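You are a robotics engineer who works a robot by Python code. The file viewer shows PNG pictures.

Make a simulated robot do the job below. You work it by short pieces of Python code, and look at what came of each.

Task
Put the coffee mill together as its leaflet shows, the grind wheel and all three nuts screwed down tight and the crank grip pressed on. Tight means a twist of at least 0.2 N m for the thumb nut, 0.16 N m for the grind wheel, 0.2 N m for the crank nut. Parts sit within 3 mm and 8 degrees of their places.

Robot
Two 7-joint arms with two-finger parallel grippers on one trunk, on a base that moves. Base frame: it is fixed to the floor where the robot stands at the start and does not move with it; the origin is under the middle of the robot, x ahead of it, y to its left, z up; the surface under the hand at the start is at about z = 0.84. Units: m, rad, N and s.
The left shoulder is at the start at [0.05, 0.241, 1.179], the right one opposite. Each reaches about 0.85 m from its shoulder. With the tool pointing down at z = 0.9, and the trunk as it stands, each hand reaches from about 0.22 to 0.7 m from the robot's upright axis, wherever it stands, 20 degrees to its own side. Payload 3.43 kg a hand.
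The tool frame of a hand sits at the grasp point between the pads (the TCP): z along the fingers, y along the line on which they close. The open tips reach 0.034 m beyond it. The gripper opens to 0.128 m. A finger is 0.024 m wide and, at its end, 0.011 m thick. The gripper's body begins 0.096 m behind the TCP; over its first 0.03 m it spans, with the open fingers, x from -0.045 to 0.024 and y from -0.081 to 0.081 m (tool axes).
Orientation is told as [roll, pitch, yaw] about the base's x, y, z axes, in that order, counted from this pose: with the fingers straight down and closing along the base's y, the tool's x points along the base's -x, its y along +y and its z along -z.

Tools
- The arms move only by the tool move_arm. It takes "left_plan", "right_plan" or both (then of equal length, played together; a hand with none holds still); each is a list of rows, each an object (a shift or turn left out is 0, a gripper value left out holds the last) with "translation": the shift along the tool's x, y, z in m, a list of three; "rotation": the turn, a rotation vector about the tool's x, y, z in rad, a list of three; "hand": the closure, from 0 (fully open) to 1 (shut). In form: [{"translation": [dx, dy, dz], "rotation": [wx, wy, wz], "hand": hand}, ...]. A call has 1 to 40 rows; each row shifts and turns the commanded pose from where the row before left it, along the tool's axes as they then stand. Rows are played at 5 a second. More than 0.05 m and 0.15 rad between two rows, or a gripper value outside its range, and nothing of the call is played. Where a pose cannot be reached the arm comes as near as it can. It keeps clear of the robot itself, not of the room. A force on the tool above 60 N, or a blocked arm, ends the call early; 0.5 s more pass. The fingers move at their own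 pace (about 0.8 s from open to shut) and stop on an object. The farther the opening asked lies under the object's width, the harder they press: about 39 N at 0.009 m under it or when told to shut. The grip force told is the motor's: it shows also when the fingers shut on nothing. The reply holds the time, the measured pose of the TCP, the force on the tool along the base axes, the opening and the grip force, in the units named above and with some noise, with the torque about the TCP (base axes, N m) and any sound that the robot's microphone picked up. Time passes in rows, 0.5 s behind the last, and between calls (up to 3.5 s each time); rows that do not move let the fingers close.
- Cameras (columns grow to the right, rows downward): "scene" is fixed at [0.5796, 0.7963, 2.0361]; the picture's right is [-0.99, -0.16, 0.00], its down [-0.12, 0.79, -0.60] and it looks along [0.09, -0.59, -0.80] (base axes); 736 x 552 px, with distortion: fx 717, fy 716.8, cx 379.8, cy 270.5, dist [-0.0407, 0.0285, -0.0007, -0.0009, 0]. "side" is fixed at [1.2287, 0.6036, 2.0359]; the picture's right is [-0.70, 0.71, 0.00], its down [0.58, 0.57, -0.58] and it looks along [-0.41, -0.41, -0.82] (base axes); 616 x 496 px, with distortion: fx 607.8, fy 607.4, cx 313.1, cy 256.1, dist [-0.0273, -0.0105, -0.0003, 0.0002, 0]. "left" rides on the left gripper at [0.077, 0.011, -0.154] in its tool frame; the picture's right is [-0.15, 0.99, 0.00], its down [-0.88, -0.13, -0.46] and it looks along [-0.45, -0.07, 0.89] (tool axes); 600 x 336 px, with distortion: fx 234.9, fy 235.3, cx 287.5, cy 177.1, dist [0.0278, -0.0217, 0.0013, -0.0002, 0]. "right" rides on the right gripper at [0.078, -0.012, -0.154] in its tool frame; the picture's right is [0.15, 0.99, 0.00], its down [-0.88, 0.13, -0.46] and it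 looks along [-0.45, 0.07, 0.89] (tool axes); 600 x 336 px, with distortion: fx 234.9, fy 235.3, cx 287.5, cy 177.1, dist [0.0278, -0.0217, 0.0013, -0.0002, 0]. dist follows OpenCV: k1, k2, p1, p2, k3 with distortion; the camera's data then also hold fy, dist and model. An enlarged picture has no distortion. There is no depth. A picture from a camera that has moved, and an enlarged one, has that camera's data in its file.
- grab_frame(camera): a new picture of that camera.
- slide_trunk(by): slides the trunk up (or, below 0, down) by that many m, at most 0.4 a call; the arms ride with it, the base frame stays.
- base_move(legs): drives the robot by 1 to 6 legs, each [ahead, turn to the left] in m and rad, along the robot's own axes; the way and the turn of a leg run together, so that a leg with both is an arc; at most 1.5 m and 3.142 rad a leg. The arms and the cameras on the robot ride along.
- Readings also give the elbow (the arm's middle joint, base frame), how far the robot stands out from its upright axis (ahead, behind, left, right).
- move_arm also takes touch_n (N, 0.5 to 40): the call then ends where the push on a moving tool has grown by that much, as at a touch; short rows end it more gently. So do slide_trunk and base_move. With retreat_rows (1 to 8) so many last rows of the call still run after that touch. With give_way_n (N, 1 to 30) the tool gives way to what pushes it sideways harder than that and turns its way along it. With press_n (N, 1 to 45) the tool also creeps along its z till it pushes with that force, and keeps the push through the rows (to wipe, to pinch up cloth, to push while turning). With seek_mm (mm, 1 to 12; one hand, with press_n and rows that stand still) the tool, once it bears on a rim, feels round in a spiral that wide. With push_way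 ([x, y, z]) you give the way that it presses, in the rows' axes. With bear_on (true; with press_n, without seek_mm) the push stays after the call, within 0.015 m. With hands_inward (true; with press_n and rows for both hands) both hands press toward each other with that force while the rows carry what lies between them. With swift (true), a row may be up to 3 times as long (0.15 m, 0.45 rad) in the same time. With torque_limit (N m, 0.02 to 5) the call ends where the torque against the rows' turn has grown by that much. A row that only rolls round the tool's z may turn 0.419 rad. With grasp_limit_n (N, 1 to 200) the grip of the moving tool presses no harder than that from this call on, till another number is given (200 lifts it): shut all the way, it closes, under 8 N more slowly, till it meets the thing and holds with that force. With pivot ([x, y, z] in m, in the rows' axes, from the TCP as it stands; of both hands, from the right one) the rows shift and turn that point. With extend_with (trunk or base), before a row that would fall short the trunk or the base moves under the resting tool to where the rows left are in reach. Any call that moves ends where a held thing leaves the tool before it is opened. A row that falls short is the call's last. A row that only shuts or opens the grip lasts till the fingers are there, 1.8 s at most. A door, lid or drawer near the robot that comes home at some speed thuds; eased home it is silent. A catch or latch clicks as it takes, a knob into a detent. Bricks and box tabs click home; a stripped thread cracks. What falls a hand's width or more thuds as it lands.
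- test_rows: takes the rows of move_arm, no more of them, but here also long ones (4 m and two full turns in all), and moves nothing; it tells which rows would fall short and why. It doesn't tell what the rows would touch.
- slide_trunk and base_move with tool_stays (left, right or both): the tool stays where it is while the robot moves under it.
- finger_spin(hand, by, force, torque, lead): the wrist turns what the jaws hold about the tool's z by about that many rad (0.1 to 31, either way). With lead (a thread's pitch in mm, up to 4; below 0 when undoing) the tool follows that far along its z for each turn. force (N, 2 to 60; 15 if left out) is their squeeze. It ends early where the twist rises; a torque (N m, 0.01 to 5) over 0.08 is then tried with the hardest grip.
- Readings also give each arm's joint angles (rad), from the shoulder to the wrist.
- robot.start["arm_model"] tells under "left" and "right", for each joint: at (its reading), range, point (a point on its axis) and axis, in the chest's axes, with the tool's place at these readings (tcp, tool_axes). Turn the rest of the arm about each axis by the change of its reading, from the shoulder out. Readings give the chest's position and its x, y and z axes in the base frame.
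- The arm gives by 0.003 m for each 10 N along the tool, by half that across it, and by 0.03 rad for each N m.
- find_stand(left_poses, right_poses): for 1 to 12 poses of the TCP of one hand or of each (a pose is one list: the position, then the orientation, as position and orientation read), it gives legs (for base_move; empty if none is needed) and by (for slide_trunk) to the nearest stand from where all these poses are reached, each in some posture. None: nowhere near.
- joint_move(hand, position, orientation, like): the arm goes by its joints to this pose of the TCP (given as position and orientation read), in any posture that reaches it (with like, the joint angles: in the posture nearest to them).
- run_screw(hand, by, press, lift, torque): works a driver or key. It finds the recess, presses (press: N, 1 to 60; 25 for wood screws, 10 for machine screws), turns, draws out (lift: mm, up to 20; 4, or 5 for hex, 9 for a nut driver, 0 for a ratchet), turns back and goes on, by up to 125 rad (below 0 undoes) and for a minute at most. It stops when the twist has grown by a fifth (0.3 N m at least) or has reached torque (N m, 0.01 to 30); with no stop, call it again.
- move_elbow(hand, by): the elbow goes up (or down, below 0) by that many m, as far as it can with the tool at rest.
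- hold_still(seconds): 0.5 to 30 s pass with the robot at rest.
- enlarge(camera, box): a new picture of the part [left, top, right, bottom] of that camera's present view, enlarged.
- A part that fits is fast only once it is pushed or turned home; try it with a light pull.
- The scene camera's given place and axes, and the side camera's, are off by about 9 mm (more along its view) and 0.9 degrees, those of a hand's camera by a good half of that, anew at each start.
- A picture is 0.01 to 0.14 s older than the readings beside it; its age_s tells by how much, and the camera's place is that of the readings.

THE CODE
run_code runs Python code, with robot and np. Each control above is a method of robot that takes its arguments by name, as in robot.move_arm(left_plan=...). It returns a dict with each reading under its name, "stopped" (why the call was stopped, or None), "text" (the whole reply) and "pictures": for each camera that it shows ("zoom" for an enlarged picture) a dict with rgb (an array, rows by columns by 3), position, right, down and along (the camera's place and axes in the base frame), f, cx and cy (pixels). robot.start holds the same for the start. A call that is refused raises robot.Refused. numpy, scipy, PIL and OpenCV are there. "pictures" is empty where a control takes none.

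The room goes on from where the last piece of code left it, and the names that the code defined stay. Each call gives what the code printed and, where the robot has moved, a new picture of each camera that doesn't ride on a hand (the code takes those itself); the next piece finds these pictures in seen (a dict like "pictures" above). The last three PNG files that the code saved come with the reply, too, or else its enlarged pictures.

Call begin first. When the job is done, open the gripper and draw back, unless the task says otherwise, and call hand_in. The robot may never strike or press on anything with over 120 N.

Request:
begin()

```text
The code runs in /workdir/runs/start0.
clock: 0.0
left_position: [0.3445, 0.1382, 1.1337]
left_orientation: [-0.002, -0.001, -0.001]
left_contact_force: [0.7, -0.8, 0.1]
left_torque: [0.0, -0.01, 0.03]
left_width: 0.128
left_finger_force: 0.1
left_joint angles: [2.086, 0.688, -1.504, 1.988, 2.103, -1.756, 1.365]
left_elbow: [0.2707, 0.4203, 1.3044]
right_position: [0.4064, -0.1685, 1.184]
right_orientation: [0.001, 0.0, 0.0]
right_contact_force: [-0.5, 0.2, 0.5]
right_torque: [-0.02, -0.03, 0.01]
right_width: 0.1279
right_finger_force: 0.0
right_joint angles: [2.157, 0.658, -1.56, 1.682, -1.052, 1.871, -2.033]
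right_elbow: [0.2667, -0.415, 1.3215]
trunk travel left (down, up): [-0.35, 0.051]
robot x, y, heading: [0.002, 0.0002, -0.004]
stands out: [0.452, 0.28, 0.482, 0.476]
chest position: [0.0012, -0.0004, 1.179]
chest axes: [[1.0, 0.0, 0.0], [0.0, 1.0, 0.0], [0.0, 0.0, 1.0]]
at 0 s; pictures: scene, side
```

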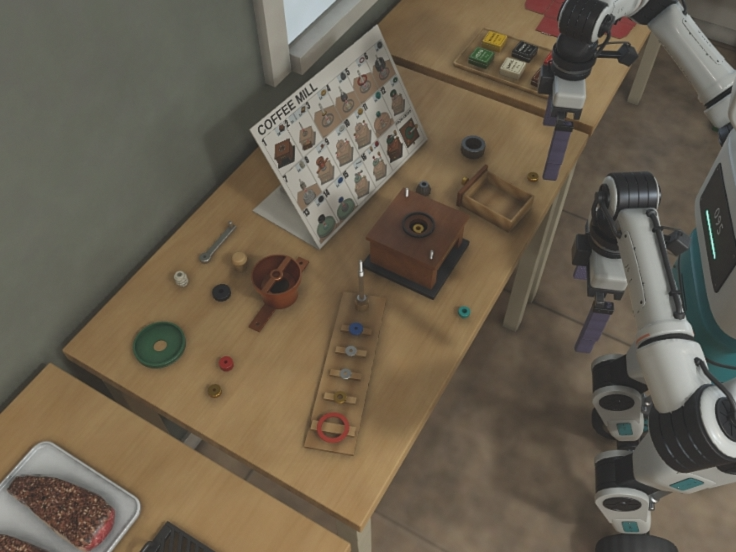

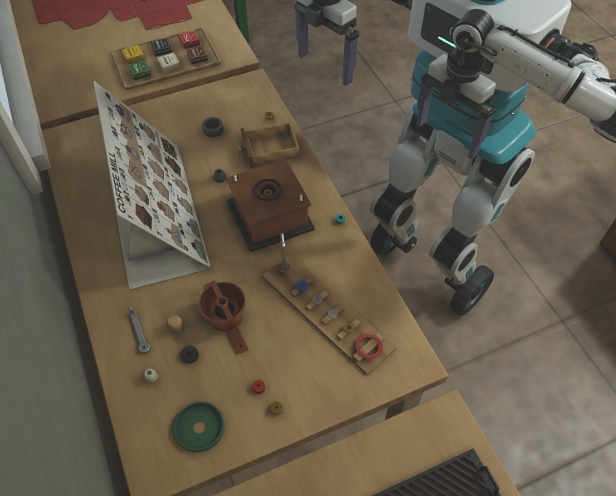

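```python
from PIL import Image
import cv2, os, json
print(robot.start.keys())
print(robot.start['arm_model'])
def save(p,name,scale=1):
    im=Image.fromarray(np.asarray(p['rgb']).astype(np.uint8))
    if scale!=1: im=im.resize((int(im.width*scale),int(im.height*scale)),Image.LANCZOS)
    im.save(name)
r=robot.enlarge(camera='scene',box=[240,15,440,255])
print(r['text'])
p=r['pictures']['zoom'];print({k:v for k,v in p.items() if k!='rgb'},p['rgb'].shape)
save(p,'a.png')
l=robot.grab_frame(camera='left');print(l['text']);save(l['pictures']['left'],'l.png',2)
l=robot.grab_frame(camera='right');save(l['pictures']['right'],'r.png',2)
print({k:v for k,v in l['pictures']['right'].items() if k!='rgb'})
```

```text
dict_keys(['stopped', 'text', 'clock', 'left_position', 'left_orientation', 'left_contact_force', 'left_torque', 'left_width', 'left_finger_force', 'left_joint angles', 'left_elbow', 'right_position', 'right_orientation', 'right_contact_force', 'right_torque', 'right_width', 'right_finger_force', 'right_joint angles', 'right_elbow', 'trunk travel left (down, up)', 'robot x, y, heading', 'stands out', 'chest position', 'chest axes', 'pictures', 'arm_model'])
{'left': {'at': [2.08602, 0.68766, -1.50395, 1.98776, 2.10277, -1.75528, 1.36397], 'range': [[-1.15192, 2.96706], [-0.40143, 2.56563], [-2.56563, 2.56563], [0.03491, 2.51327], [-2.86234, 2.86234], [-2.00713, 2.00713], [-3.00197, 3.00197]], 'point': [[0.05, 0.1767, 0.0], [0.05, 0.2411, 0.0], [0.1125, 0.3002, 0.0354], [0.2688, 0.4225, 0.1254], [0.3047, 0.3355, 0.1531], [0.3458, 0.1392, 0.1907], [0.3457, 0.1392, 0.1357]], 'axis': [[0.0, -1.0, 0.0], [-0.4927, 0.0, 0.8702], [-0.6725, -0.6347, -0.3807], [0.5285, -0.0516, -0.8474], [-0.2015, 0.962, -0.1842], [-0.9788, -0.2049, 0.0007], [0.0006, 0.0009, 1.0]], 'slides':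 [False, False, False, False, False, False, False], 'tcp': [0.3456, 0.139, -0.0453], 'tool_axes': [[-1.0, 0.0005, 0.0006], [0.0005, 1.0, -0.0009], [-0.0006, -0.0009, -1.0]]}, 'right': {'at': [2.1567, 0.65781, -1.56085, 1.68285, -1.05208, 1.87047, -2.03401], 'range': [[-1.15192, 2.96706], [-0.40143, 2.56563], [-2.56563, 2.56563], [0.03491, 2.51327], [-2.86234, 2.86234], [-2.00713, 2.00713], [-3.00197, 3.00197]], 'point': [[0.05, -0.1768, 0.0], [0.05, -0.2412, 0.0], [0.1113, -0.298, 0.0407], [0.2645, -0.4149, 0.1426], [0.3197, -0.3432, 0.1804], [0.4068, -0.1689, 0.2406], [0.4068, -0.1689, 0.1856]], 'axis': [[0.0, -1.0, 0.0], [0.553, 0.0, -0.8332], [0.6593, -0.6114, 0.4375], [-0.558, -0.0078, 0.8298], [0.4271, 0.8546, 0.2953], [-0.8945, 0.447, 0.0001], [-0.0001, 0.0001, -1.0]], 'slides': [False, False, False, False, False, False, False], 'tcp': [0.4068, -0.1688, 0.0046], 'tool_axes': [[-1.0, 0.0003, 0.0001], [0.0003, 1.0, 0.0001], [-0.0001, 0.0001, -1.0]]}}
2.28 times; it has an f, cx and cy of its own
{'position': array([0.5796, 0.7963, 2.0361]), 'right': array([-0.9878, -0.1558,  0.    ]), 'down': array([-0.1245,  0.7896, -0.6009]), 'along': array([ 0.0936, -0.5935, -0.7993]), 'f': 1635.2, 'cx': 459.0, 'cy': 585.7, 'age_s': 0.052} (550, 736, 3)
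taken
{'position': array([ 0.3283, -0.1813,  1.3366]), 'right': array([-0.1461,  0.9893,  0.0012]), 'down': array([0.8807, 0.1295, 0.4556]), 'along': array([ 0.4506,  0.0676, -0.8901]), 'f': 234.9, 'cx': 287.5, 'cy': 177.1, 'fy': 235.3, 'dist': array([ 0.0278, -0.0217,  0.0013, -0.0002,  0.    ]), 'model': 'radial', 'age_s': 0.026}
at 0 s; pictures: a.png, l.png, r.png
```

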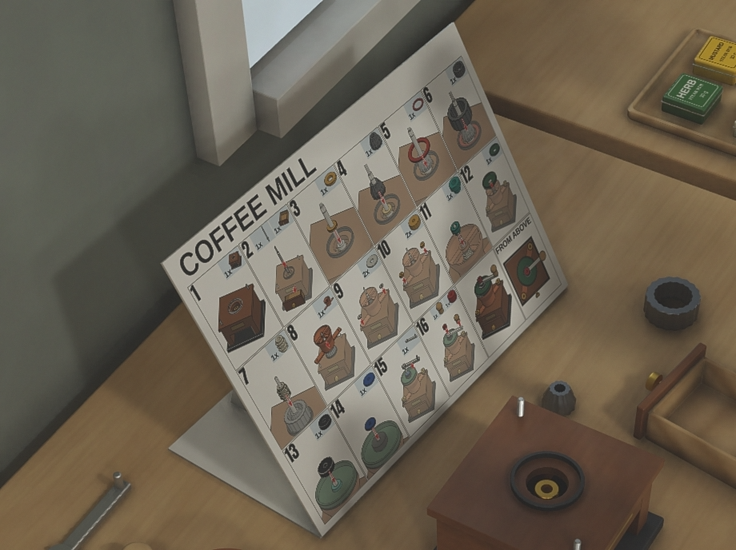

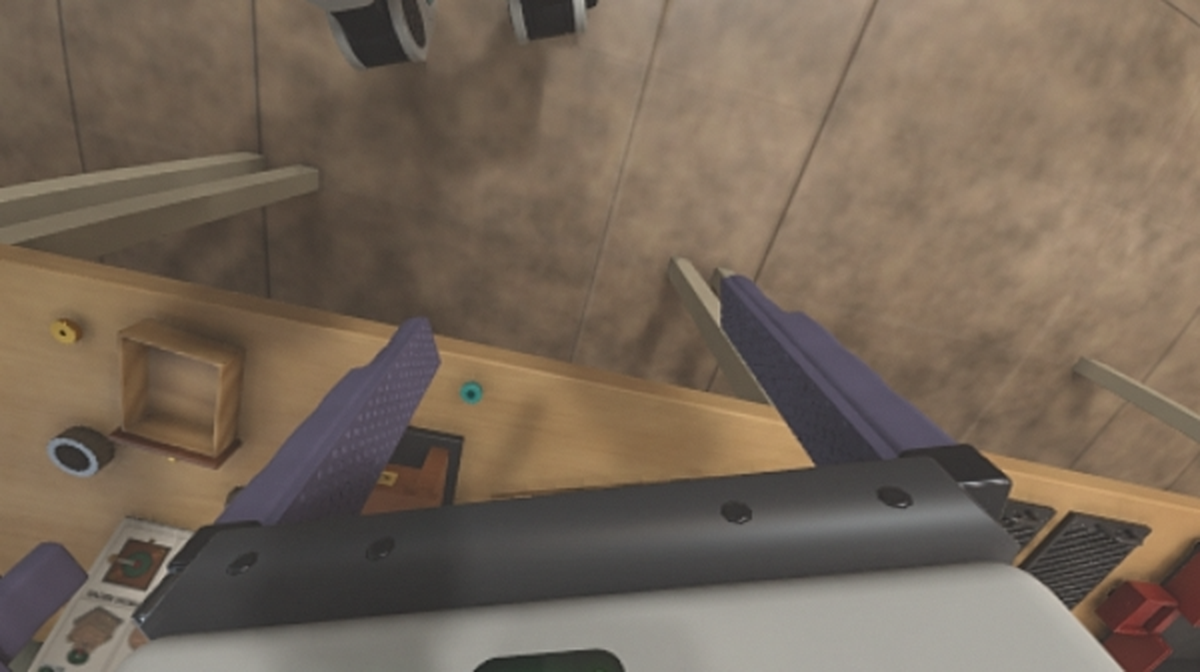

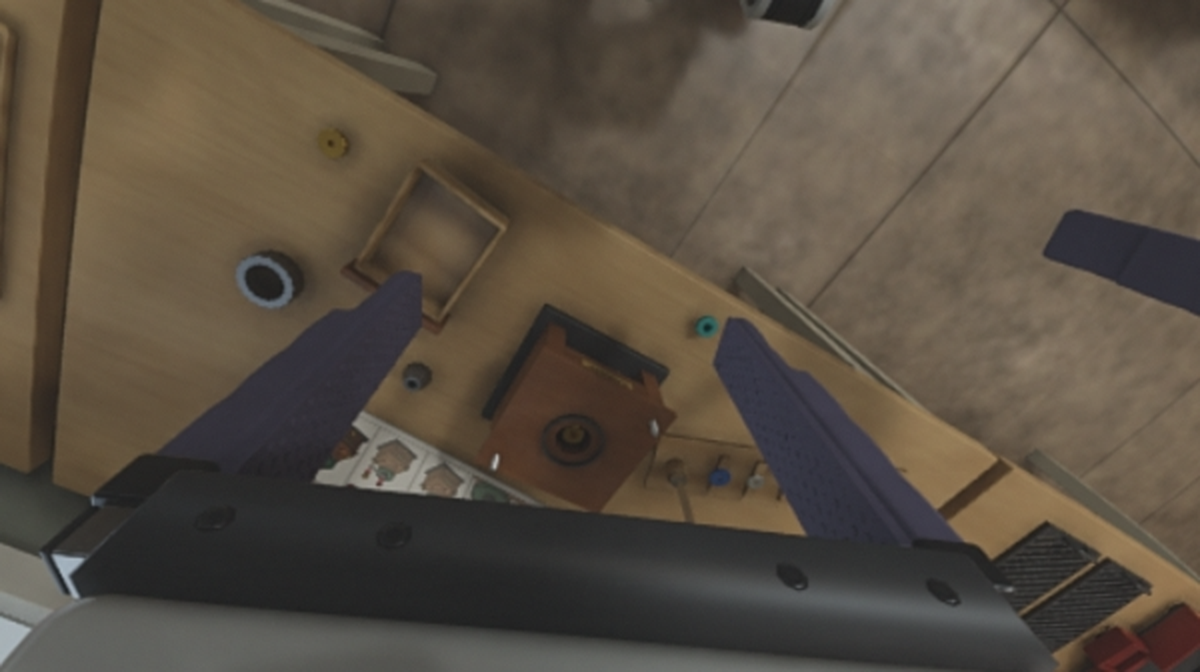

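```python
def zoom(cam,box,name=None,scale=1):
    r=robot.enlarge(camera=cam,box=[int(b) for b in box]); p=r['pictures']['zoom']
    if name: save(p,name,scale)
    return p
z1=zoom('scene',[255,100,375,190],'a.png',1.5)
z2=zoom('scene',[320,35,440,125],'b.png',1.5)
z3=zoom('scene',[280,160,400,250],'c.png',1.5)
```

```text
at 0 s; pictures: a.png, b.png, c.png
```

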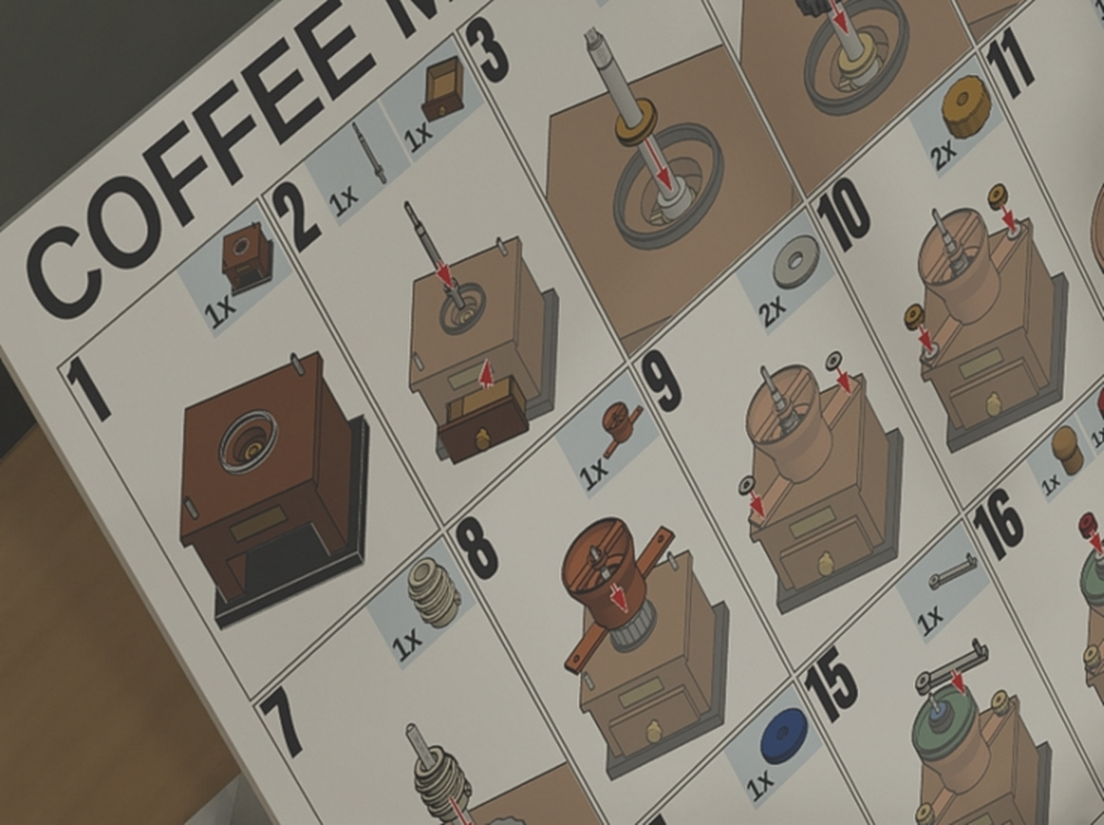

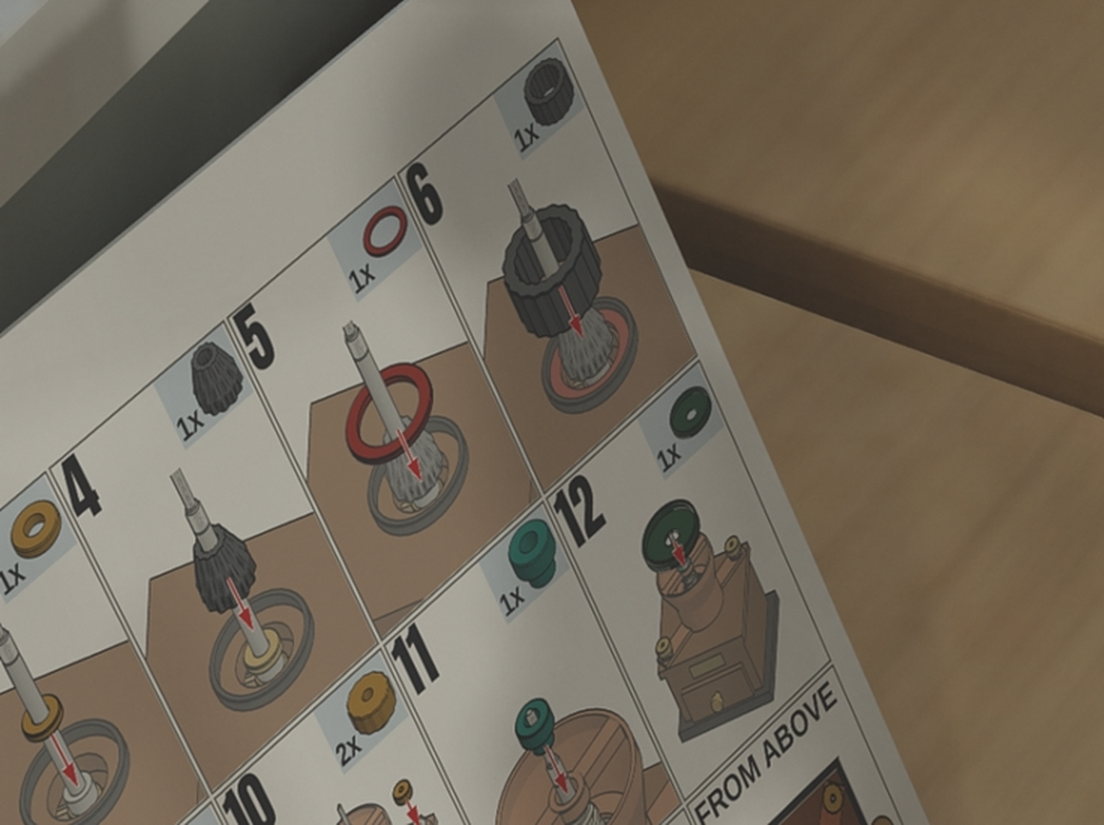

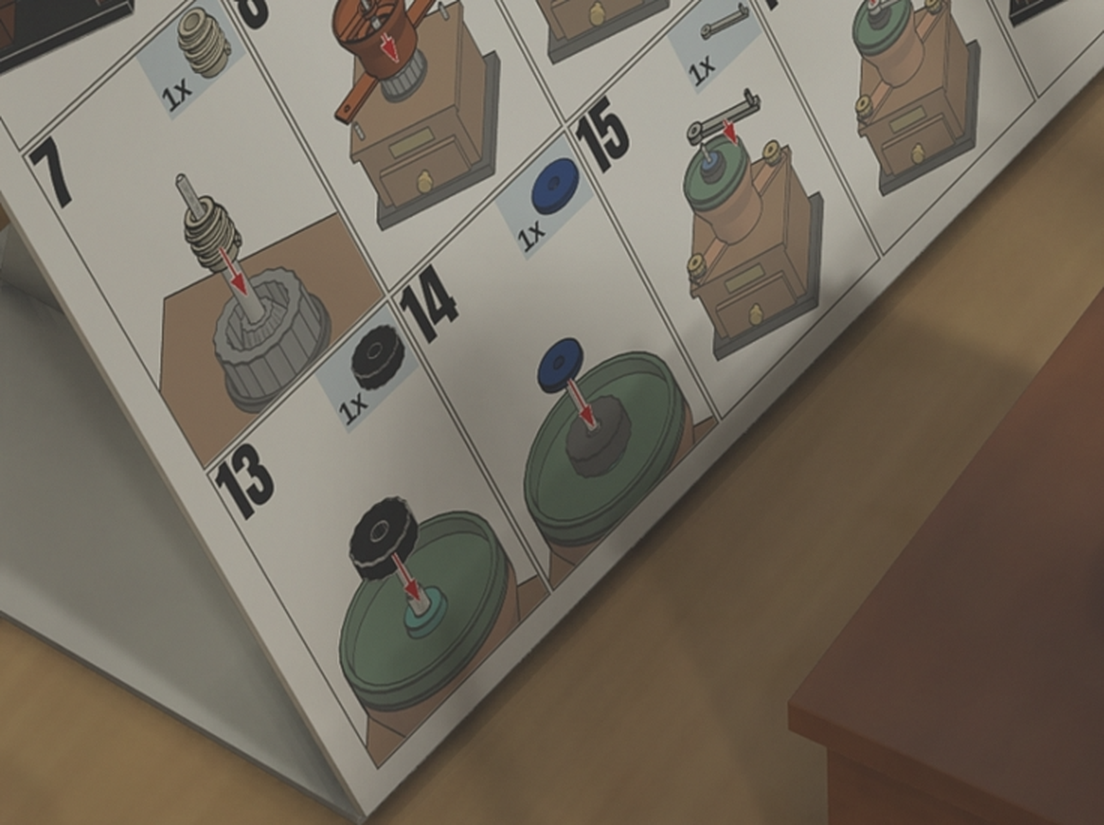

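```python
z1=zoom('scene',[350,105,440,185],'a.png',1.5)
z2=zoom('scene',[290,250,410,460],'b.png',1.8)
z3=zoom('scene',[120,210,320,410],'c.png',1.8)
```

```text
at 0 s; pictures: a.png, b.png, c.png
```

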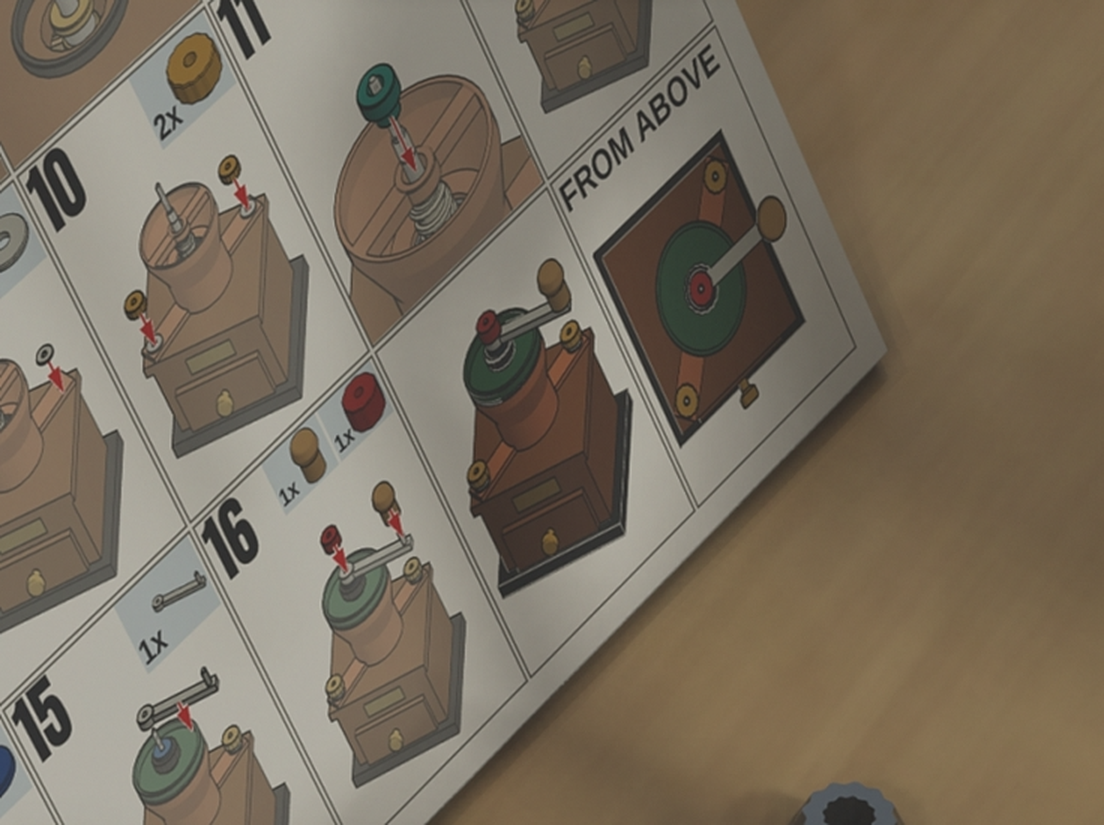

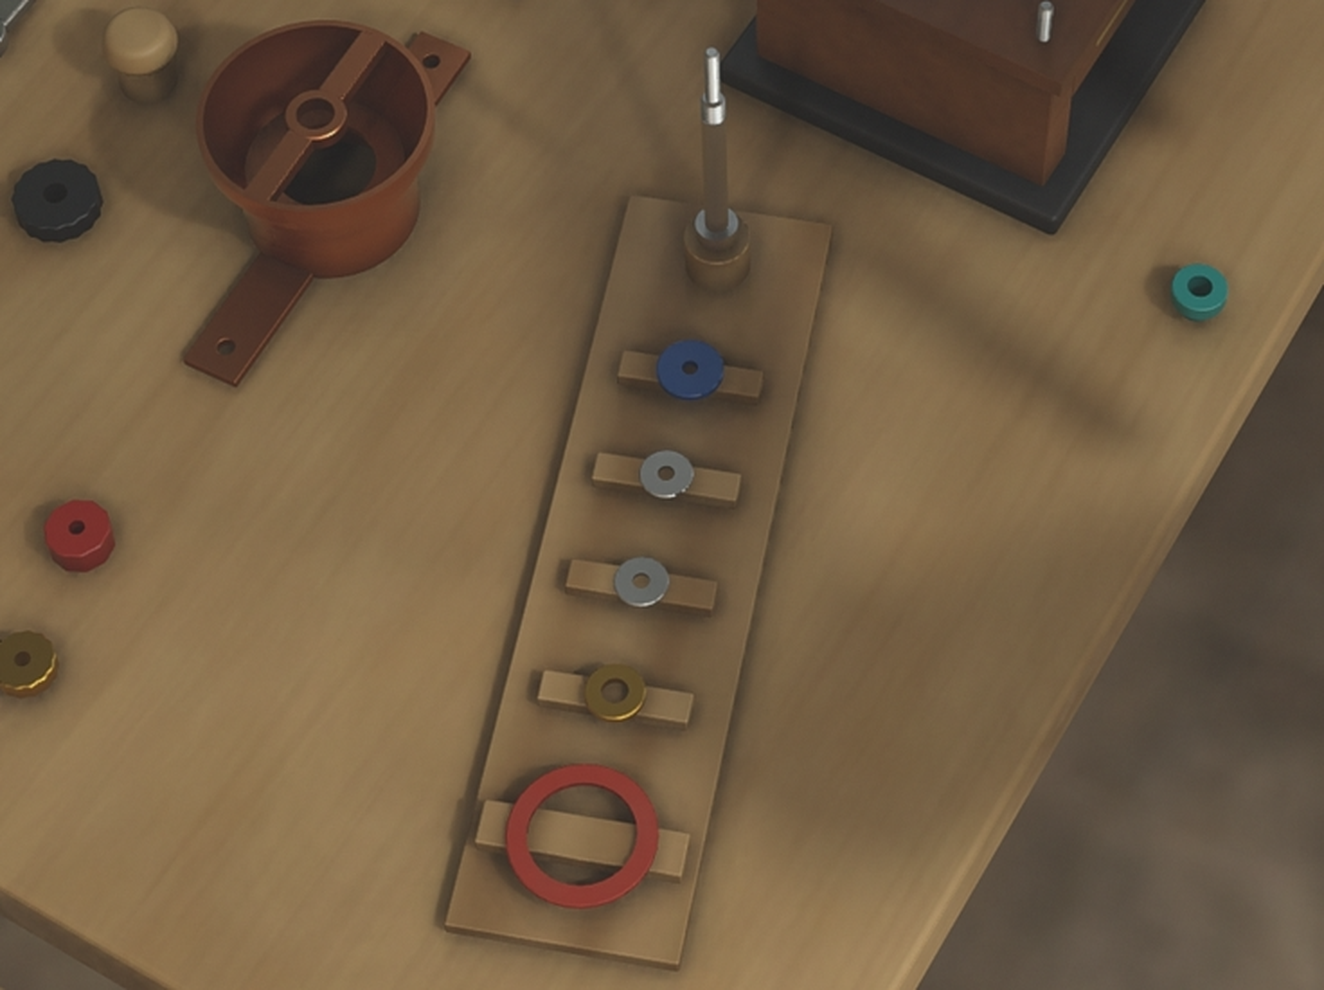

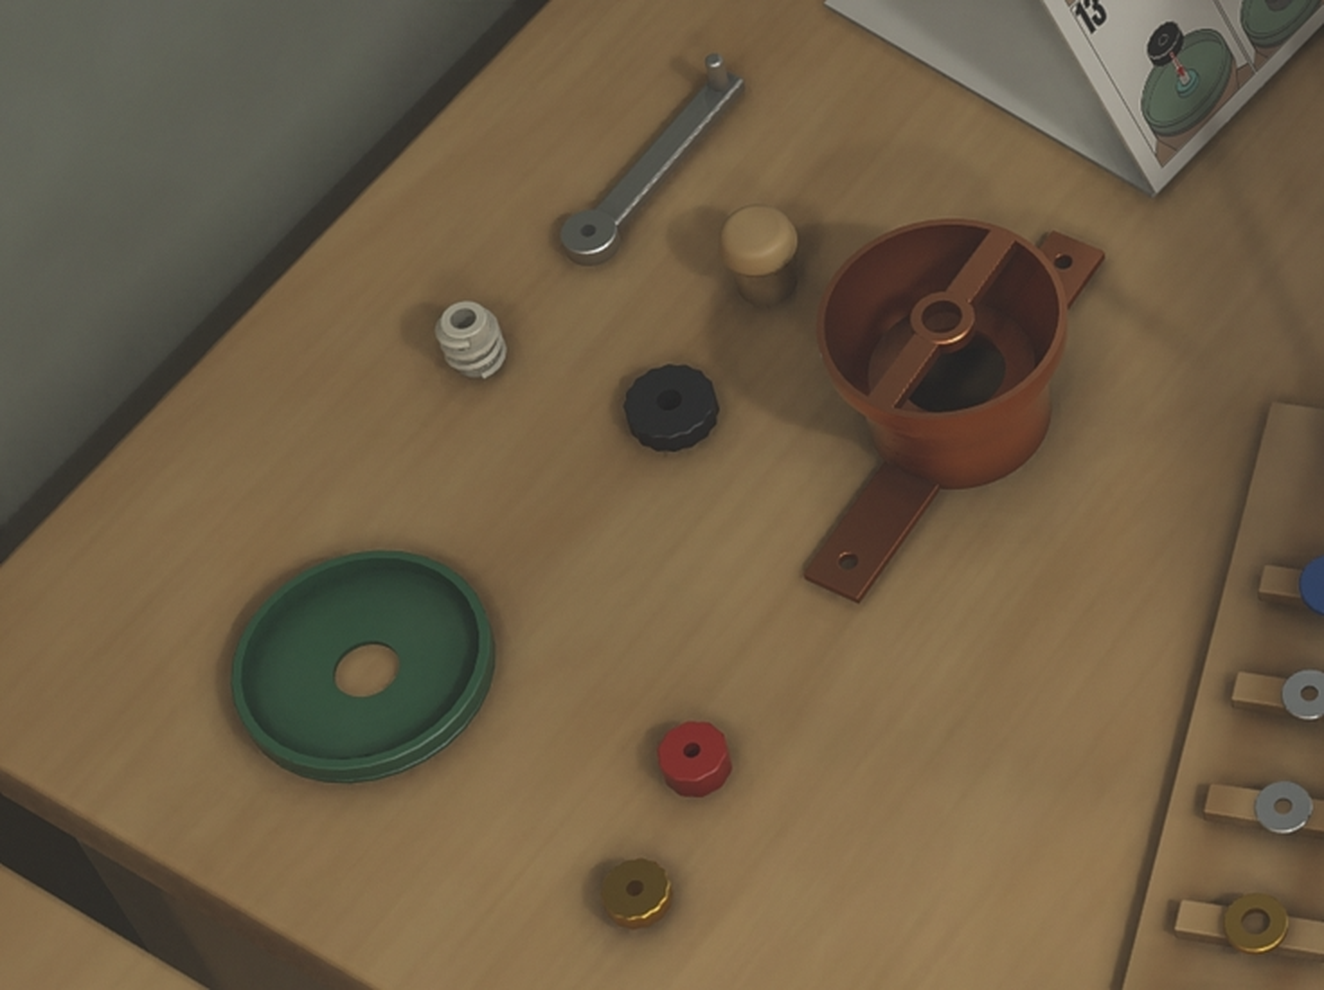

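```python
z1=zoom('scene',[350,125,560,330],'a.png',1.8)
z2=zoom('side',[190,100,360,280],'b.png',2)
z3=zoom('side',[110,230,410,460],'c.png',2)
```

```text
at 0 s; pictures: a.png, b.png, c.png
```

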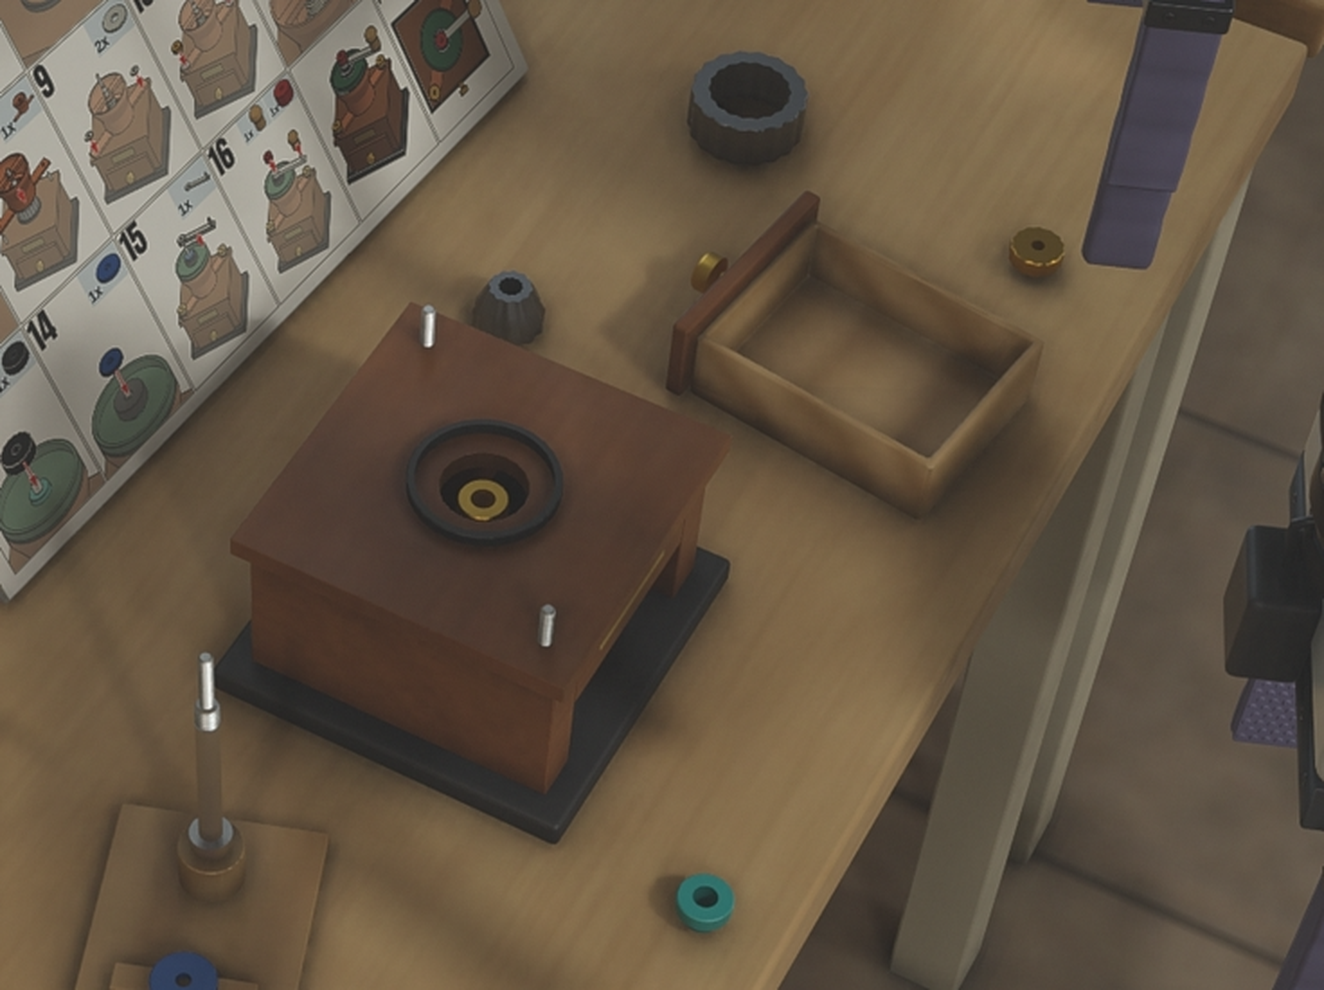

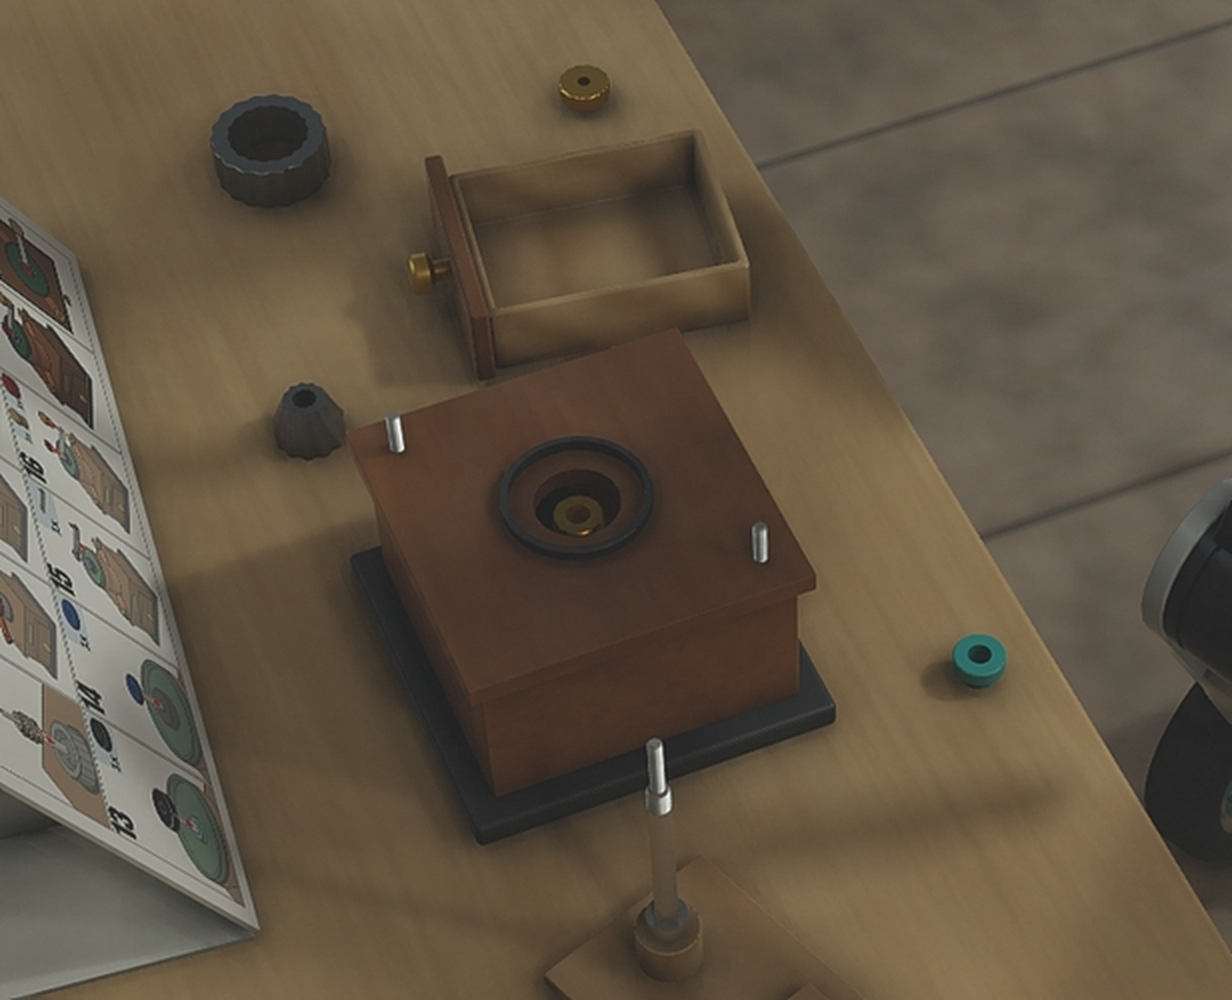

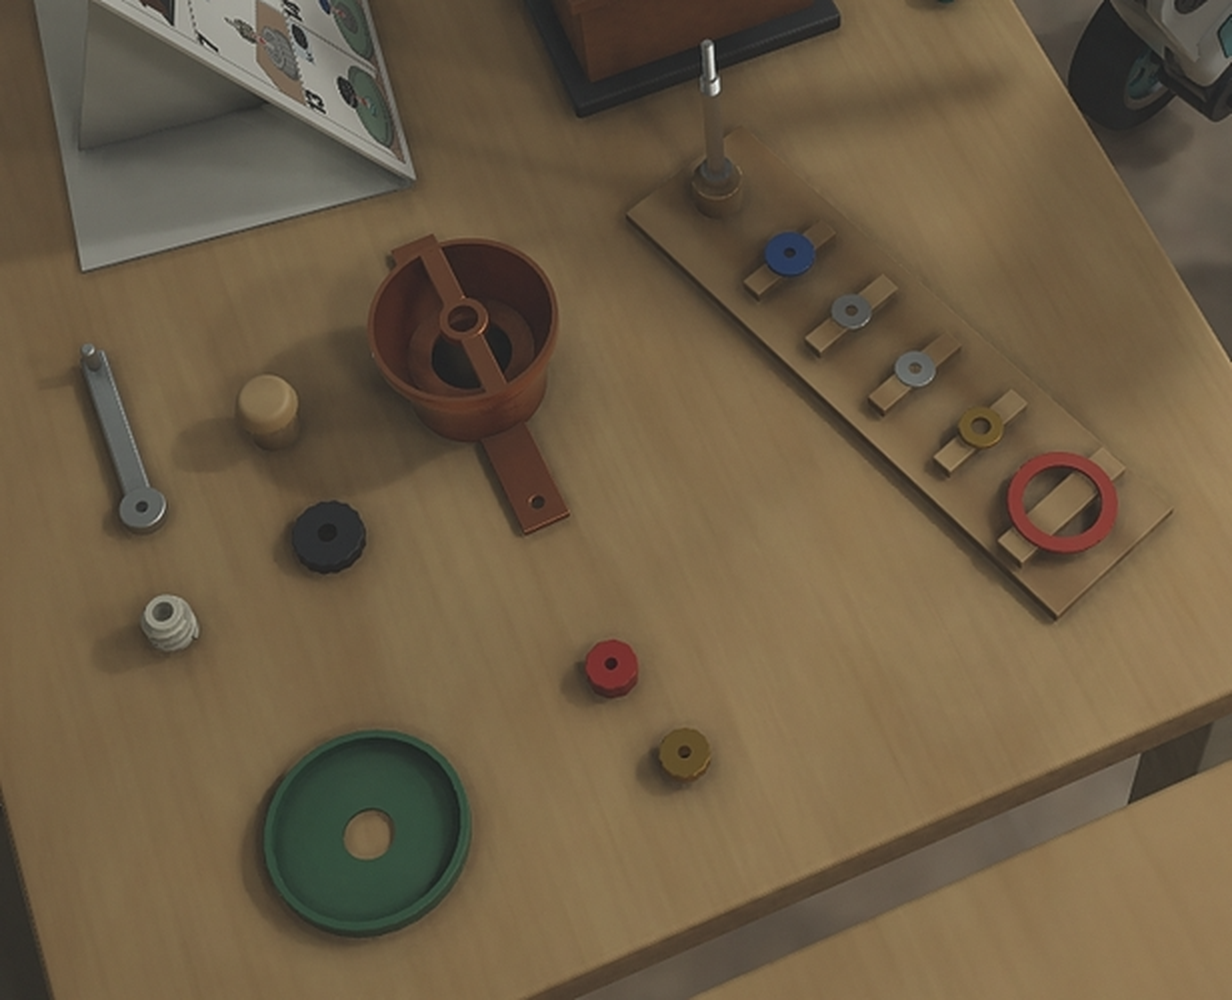

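```python
from scipy.spatial.transform import Rotation as Rot
from scipy.optimize import least_squares
np.set_printoptions(precision=4,suppress=True,linewidth=160)
def camR(p):
    M=np.array([p['right'],p['down'],p['along']]).T
    U,_,Vt=np.linalg.svd(M); return U@Vt
def ray(p,uv):
    if 'dist' in p and p['dist'] is not None:
        K=np.array([[p['f'],0,p['cx']],[0,p.get('fy',p['f']),p['cy']],[0,0,1.]])
        x,y=cv2.undistortPoints(np.array([[uv]],float),K,np.array(p['dist'],float))[0,0]
    else:
        x=(uv[0]-p['cx'])/p['f'];y=(uv[1]-p['cy'])/p['f']
    d=camR(p)@np.array([x,y,1.]);return np.array(p['position'],float),d/np.linalg.norm(d)
def proj(p,X):
    X=np.atleast_2d(X); c=(X-p['position'])@camR(p)
    if 'dist' in p and p['dist'] is not None:
        K=np.array([[p['f'],0,p['cx']],[0,p.get('fy',p['f']),p['cy']],[0,0,1.]])
        return cv2.projectPoints(c,np.zeros(3),np.zeros(3),K,np.array(p['dist'],float))[0][:,0].squeeze()
    return (c[:,:2]/c[:,2:]*p['f']+[p['cx'],p['cy']]).squeeze()
def tri(rays):
    A=np.zeros((3,3));b=np.zeros(3)
    for o,d in rays:
        M=np.eye(3)-np.outer(d,d);A+=M;b+=M@o
    X=np.linalg.solve(A,b)
    return X,[float(np.linalg.norm(np.cross(X-o,d))) for o,d in rays]
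def onz(p,uv,z):
    o,d=ray(p,uv);return o+d*(z-o[2])/d[2]
sA=z1; dA=z2; dB=z3
sB=zoom('scene',[290,250,410,460]); sC=zoom('scene',[120,210,320,410])
obs={
'ringburr':((sA,748,90,1.8),(dA,268,133,2)),
'nutR':((sA,1038,245,1.8),(dA,584,81,2)),
'cone':((sA,510,286,1.8),(dA,303,398,2)),
'studFar':((sA,429,310,1.8),(dA,393,417,2)),
'studNear':((sA,548,609,1.8),(dA,760,526,2)),
'bearing':((sA,483,498,1.8),(dA,578,514,2)),
'seat':((sA,485,479,1.8),(dA,577,494,2)),
'teal':((sA,705,897,1.8),(dA,979,654,2)),
'spindletop':((sA,206,657,1.8),(dA,654,743,2)),
'boxtopNL':((sA,562,690,1.8),(dA,816,574,2)),
'boxtopFL':((sA,231,541,1.8),(dA,470,692,2)),
'boxtopFR':((sA,412,303,1.8),(dA,346,433,2)),
'boxtopNR':((sA,732,437,1.8),(dA,677,328,2)),
'drawerBL':((sA,930,463,1.8),(dA,748,263,2)),
'drawerBR':((sA,1042,343,1.8),(dA,699,130,2)),
'drawerFL':((sA,677,329,1.8),(dA,480,317,2)),
'drawerFR':((sA,813,194,1.8),(dA,433,157,2)),
'blue':((sB,690,367,1.8),(dB,790,253,2)),
'w1':((sB,666,472,1.8),(dB,851,311,2)),
'w2':((sB,641,580,1.8),(dB,915,368,2)),
'brass':((sB,615,690,1.8),(dB,981,426,2)),
'redring':((sB,582,833,1.8),(dB,1062,501,2)),
'rednut':((sC,692,750,1.8),(dB,611,663,2)),
'nutL':((sC,635,888,1.8),(dB,685,752,2)),
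'wheel':((sC,669,400,1.8),(dB,327,532,2)),
'worm':((sC,463,318,1.8),(dB,163,610,2)),
'crankhub':((sC,588,230,1.8),(dB,142,507,2)),
'crankpin':((sC,714,60,1.8),(dB,88,350,2)),
'grip':((sC,759,232,1.8),(dB,266,398,2)),
'hopper':((sC,942,315,1.8),(dB,463,317,2)),
'hopperhole':((sC,848,560,1.8),(dB,537,502,2)),
'lid':((sC,366,669,1.8),(dB,368,833,2)),
'leafletcorner':((sC,1155,193,1.8),(dB,415,180,2)),
}
P0={}
for k,v in obs.items():
    X,e=tri([ray(p,(u/s,w/s)) for p,u,w,s in v]);P0[k]=X;print(k,X,np.round(e[0]*2000,1))
S=robot.start['pictures']
for uv in [(362,526),(590,132),(64,350),(395,68)]: print(onz(S['scene'],uv,0.84))
for a,b in [((251,128),(128,222)),((378,26),(95,81)),((428,141),(186,178))]: print(tri([ray(S['scene'],a),ray(S['side'],b)]))
```

```text
ringburr [ 0.557  -0.4295  0.9222] 17.8
nutR [ 0.4184 -0.3592  0.9113] 16.8
cone [ 0.6525 -0.2924  0.9155] 17.0
studFar [ 0.6781 -0.1883  1.003 ] 15.0
studNear [ 0.612  -0.04    1.0014] 13.8
bearing [ 0.6452 -0.114   0.9757] 14.7
seat [ 0.6449 -0.1139  0.9879] 14.9
teal [0.5374 0.0162 0.9026] 13.6
spindletop [0.7331 0.027  1.0321] 13.5
boxtopNL [ 0.6027 -0.0172  0.9822] 14.7
boxtopFL [ 0.7413 -0.0729  0.9799] 15.3
boxtopFR [ 0.6875 -0.2102  0.9833] 15.8
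boxtopNR [ 0.5487 -0.1547  0.9846] 15.1
drawerBL [ 0.4632 -0.1998  0.9322] 14.7
drawerBR [ 0.4179 -0.2784  0.9317] 16.2
drawerFL [ 0.5761 -0.256   0.9379] 16.2
drawerFR [ 0.5232 -0.3474  0.9389] 16.6
blue [0.7347 0.0858 0.9009] 12.9
w1 [0.7359 0.1331 0.8974] 12.4
w2 [0.7368 0.1812 0.8967] 12.3
brass [0.7378 0.2291 0.8972] 11.6
redring [0.7392 0.2865 0.8944] 11.1
rednut [0.959  0.1877 0.8892] 14.0
nutL [0.964  0.2453 0.8867] 13.2
wheel [1.0131 0.0346 0.8905] 15.9
worm [1.0992 0.0199 0.9082] 16.6
crankhub [ 1.0706 -0.0428  0.8915] 16.0
crankpin [ 1.0385 -0.1272  0.9083] 16.3
grip [ 0.9921 -0.0352  0.9147] 15.2
hopper [0.8994 0.017  0.9469] 14.7
hopperhole [0.9252 0.0937 0.8837] 14.4
lid [1.0958 0.1656 0.8772] 15.9
leafletcorner [ 0.8437 -0.0994  0.8907] 16.4
[0.6663 0.4348 0.84  ]
[ 0.2759 -0.5925  0.84  ]
[1.2939 0.1941 0.84  ]
[ 0.7846 -0.7636  0.84  ]
(array([ 0.9676, -0.1453,  1.145 ]), [0.004264947544747953, 0.004264947544748015])
(array([ 0.7882, -0.5172,  1.1448]), [0.0097226755050592, 0.009722675505059461])
(array([ 0.6723, -0.4343,  0.8561]), [0.032298457643305405, 0.03229845764330548])
at 0 s; pictures: 014_zoom.png, 015_zoom.png
```

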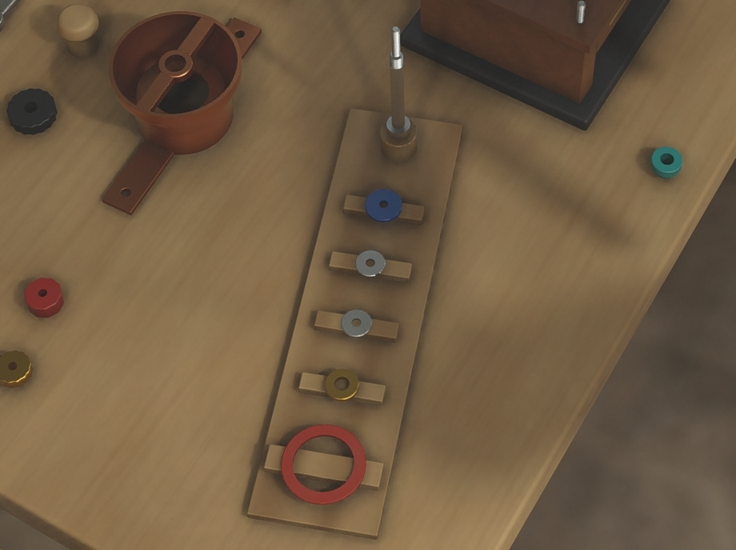

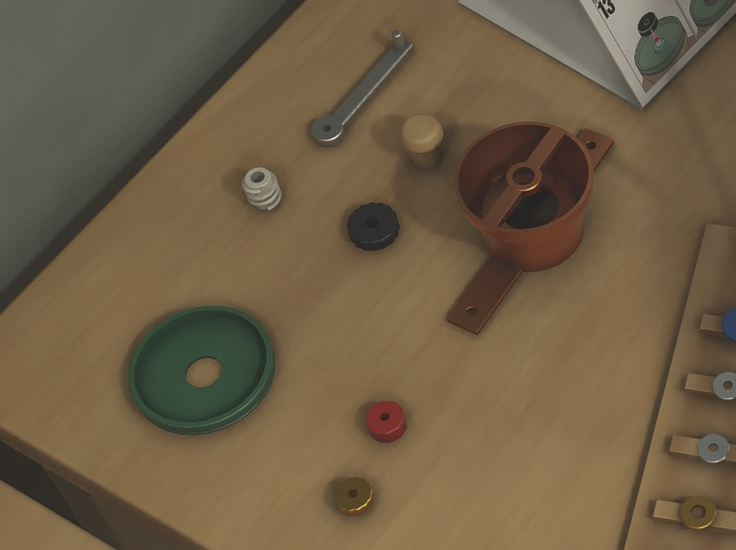

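```python
R0=np.diag([-1.,1,-1])
def o2R(o): return Rot.from_euler('xyz',o).as_matrix()@R0
def R2o(R): return Rot.from_matrix(R@R0).as_euler('xyz')
def Rz(a): return Rot.from_rotvec([0,0,a]).as_matrix()
def down(yaw): return Rz(yaw)@R0
ST={'r':robot.start}
def upd(r):
    if 'left_position' in r: ST['r']=r
    return r
def pose(h,r=None):
    r=r or ST['r']; return np.array(r[h+'_position'],float),o2R(r[h+'_orientation'])
def show(h,r=None):
    r=r or ST['r']
    print(h,'p',np.array(r[h+'_position']),'o',np.array(r[h+'_orientation']),'F',r[h+'_contact_force'],'T',r[h+'_torque'],'w',r[h+'_width'],'g',r[h+'_finger_force'],'stop',r.get('stopped'))
for i in range(5):
    r=upd(robot.hold_still(seconds=0.5)); show('left');show('right');print(r['robot x, y, heading'],r['chest position'])
print(r['text'])
g=robot.grab_frame(camera='right');print(g.keys())
for i in range(4):
    p=robot.enlarge(camera='right',box=[200,100,400,250])['pictures']['zoom'];print(p['position'],p['along'],p['right'],p['f'],p['cx'],p['cy'],p['rgb'].shape)
yaw=-0.363
L=[[*P0[k][:2],0.88,0,0,yaw] for k in ['worm','lid','crankhub','nutL','redring']]+[[0.645,-0.114,1.15,0,0,yaw],[0.645,-0.114,0.97,0,0,yaw]]
print(robot.find_stand(left_poses=L)['text'])
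```

```text
left p [0.3446 0.1382 1.1338] o [-0.002 -0.001 -0.001] F [-0.8, -0.8, 0.6] T [-0.01, -0.01, -0.02] w 0.128 g 0.1 stop None
right p [ 0.4064 -0.1686  1.1839] o [0.001 0.    0.   ] F [0.1, -0.2, -0.1] T [0.02, -0.01, -0.01] w 0.1279 g 0.1 stop None
[0.002, 0.0002, -0.004] [0.0012, -0.0004, 1.1791]
left p [0.3445 0.1382 1.1337] o [-0.002 -0.001 -0.001] F [0.8, 0.2, -0.5] T [0.01, 0.02, -0.01] w 0.128 g 0.0 stop None
right p [ 0.4064 -0.1686  1.1839] o [0.001 0.    0.   ] F [0.1, -0.3, 0.0] T [-0.02, 0.0, 0.01] w 0.1279 g 0.1 stop None
[0.002, 0.0002, -0.004] [0.0012, -0.0004, 1.1791]
left p [0.3445 0.1382 1.1337] o [-0.002 -0.001 -0.001] F [0.5, -0.5, -0.5] T [-0.01, 0.03, 0.02] w 0.128 g 0.0 stop None
right p [ 0.4064 -0.1686  1.184 ] o [0.001 0.    0.   ] F [-0.4, 0.3, -0.1] T [-0.04, -0.02, -0.01] w 0.1279 g 0.2 stop None
[0.002, 0.0002, -0.004] [0.0012, -0.0004, 1.1791]
left p [0.3445 0.1382 1.1337] o [-0.002 -0.001 -0.001] F [0.3, 0.2, 0.0] T [0.01, 0.02, -0.01] w 0.128 g 0.1 stop None
right p [ 0.4064 -0.1685  1.184 ] o [0.001 0.    0.   ] F [0.5, -0.3, -0.7] T [-0.02, -0.04, 0.0] w 0.1279 g 0.1 stop None
[0.002, 0.0002, -0.004] [0.0012, -0.0004, 1.1791]
left p [0.3445 0.1382 1.1337] o [-0.002 -0.001 -0.001] F [1.3, 0.8, -0.1] T [-0.01, 0.01, -0.05] w 0.128 g 0.1 stop None
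right p [ 0.4064 -0.1685  1.1839] o [0.001 0.    0.   ] F [-0.4, 0.3, 0.2] T [-0.01, -0.01, 0.01] w 0.1279 g 0.0 stop None
[0.002, 0.0002, -0.004] [0.0012, -0.0004, 1.1791]
clock: 2.5
left_position: [0.3445, 0.1382, 1.1337]
left_orientation: [-0.002, -0.001, -0.001]
left_contact_force: [1.3, 0.8, -0.1]
left_mean force: [-0.06, 0.0, 0.1]
left_torque: [-0.01, 0.01, -0.05]
left_width: 0.128
left_finger_force: 0.1
left_joint angles: [2.086, 0.688, -1.504, 1.988, 2.103, -1.756, 1.365]
left_elbow: [0.2707, 0.4203, 1.3044]
right_position: [0.4064, -0.1685, 1.1839]
right_orientation: [0.001, 0.0, 0.0]
right_contact_force: [-0.4, 0.3, 0.2]
right_mean force: [-0.1, -0.06, -0.53]
right_torque: [-0.01, -0.01, 0.01]
right_width: 0.1279
right_finger_force: 0.0
right_joint angles: [2.157, 0.658, -1.56, 1.682, -1.052, 1.871, -2.033]
right_elbow: [0.2667, -0.415, 1.3215]
trunk travel left (down, up): [-0.35, 0.051]
robot x, y, heading: [0.002, 0.0002, -0.004]
stands out: [0.453, 0.28, 0.482, 0.476]
chest position: [0.0012, -0.0004, 1.1791]
chest axes: [[1.0, 0.0, 0.0], [0.0, 1.0, 0.0], [0.0, 0.0, 1.0]]
dict_keys(['stopped', 'text', 'taken', 'pictures'])
[ 0.3283 -0.1813  1.3366] [ 0.4505  0.0676 -0.8902] [-0.1461  0.9893  0.0012] 522.1 272.4 170.7 (332, 600, 3)
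[ 0.3283 -0.1813  1.3366] [ 0.4505  0.0676 -0.8902] [-0.1461  0.9893  0.0012] 522.1 272.4 170.7 (332, 600, 3)
[ 0.3283 -0.1813  1.3366] [ 0.4505  0.0676 -0.8902] [-0.1461  0.9893  0.0012] 522.1 272.4 170.7 (332, 600, 3)
[ 0.3283 -0.1813  1.3366] [ 0.4505  0.0676 -0.8902] [-0.1461  0.9893  0.0012] 522.1 272.4 170.7 (332, 600, 3)
legs: [[0.0, 0.464], [0.3354, 0.0], [0.0, -2.035]]
by: 0.0
at 3 s; pictures: scene, side, 023_zoom.png, 024_zoom.png, 025_zoom.png
```

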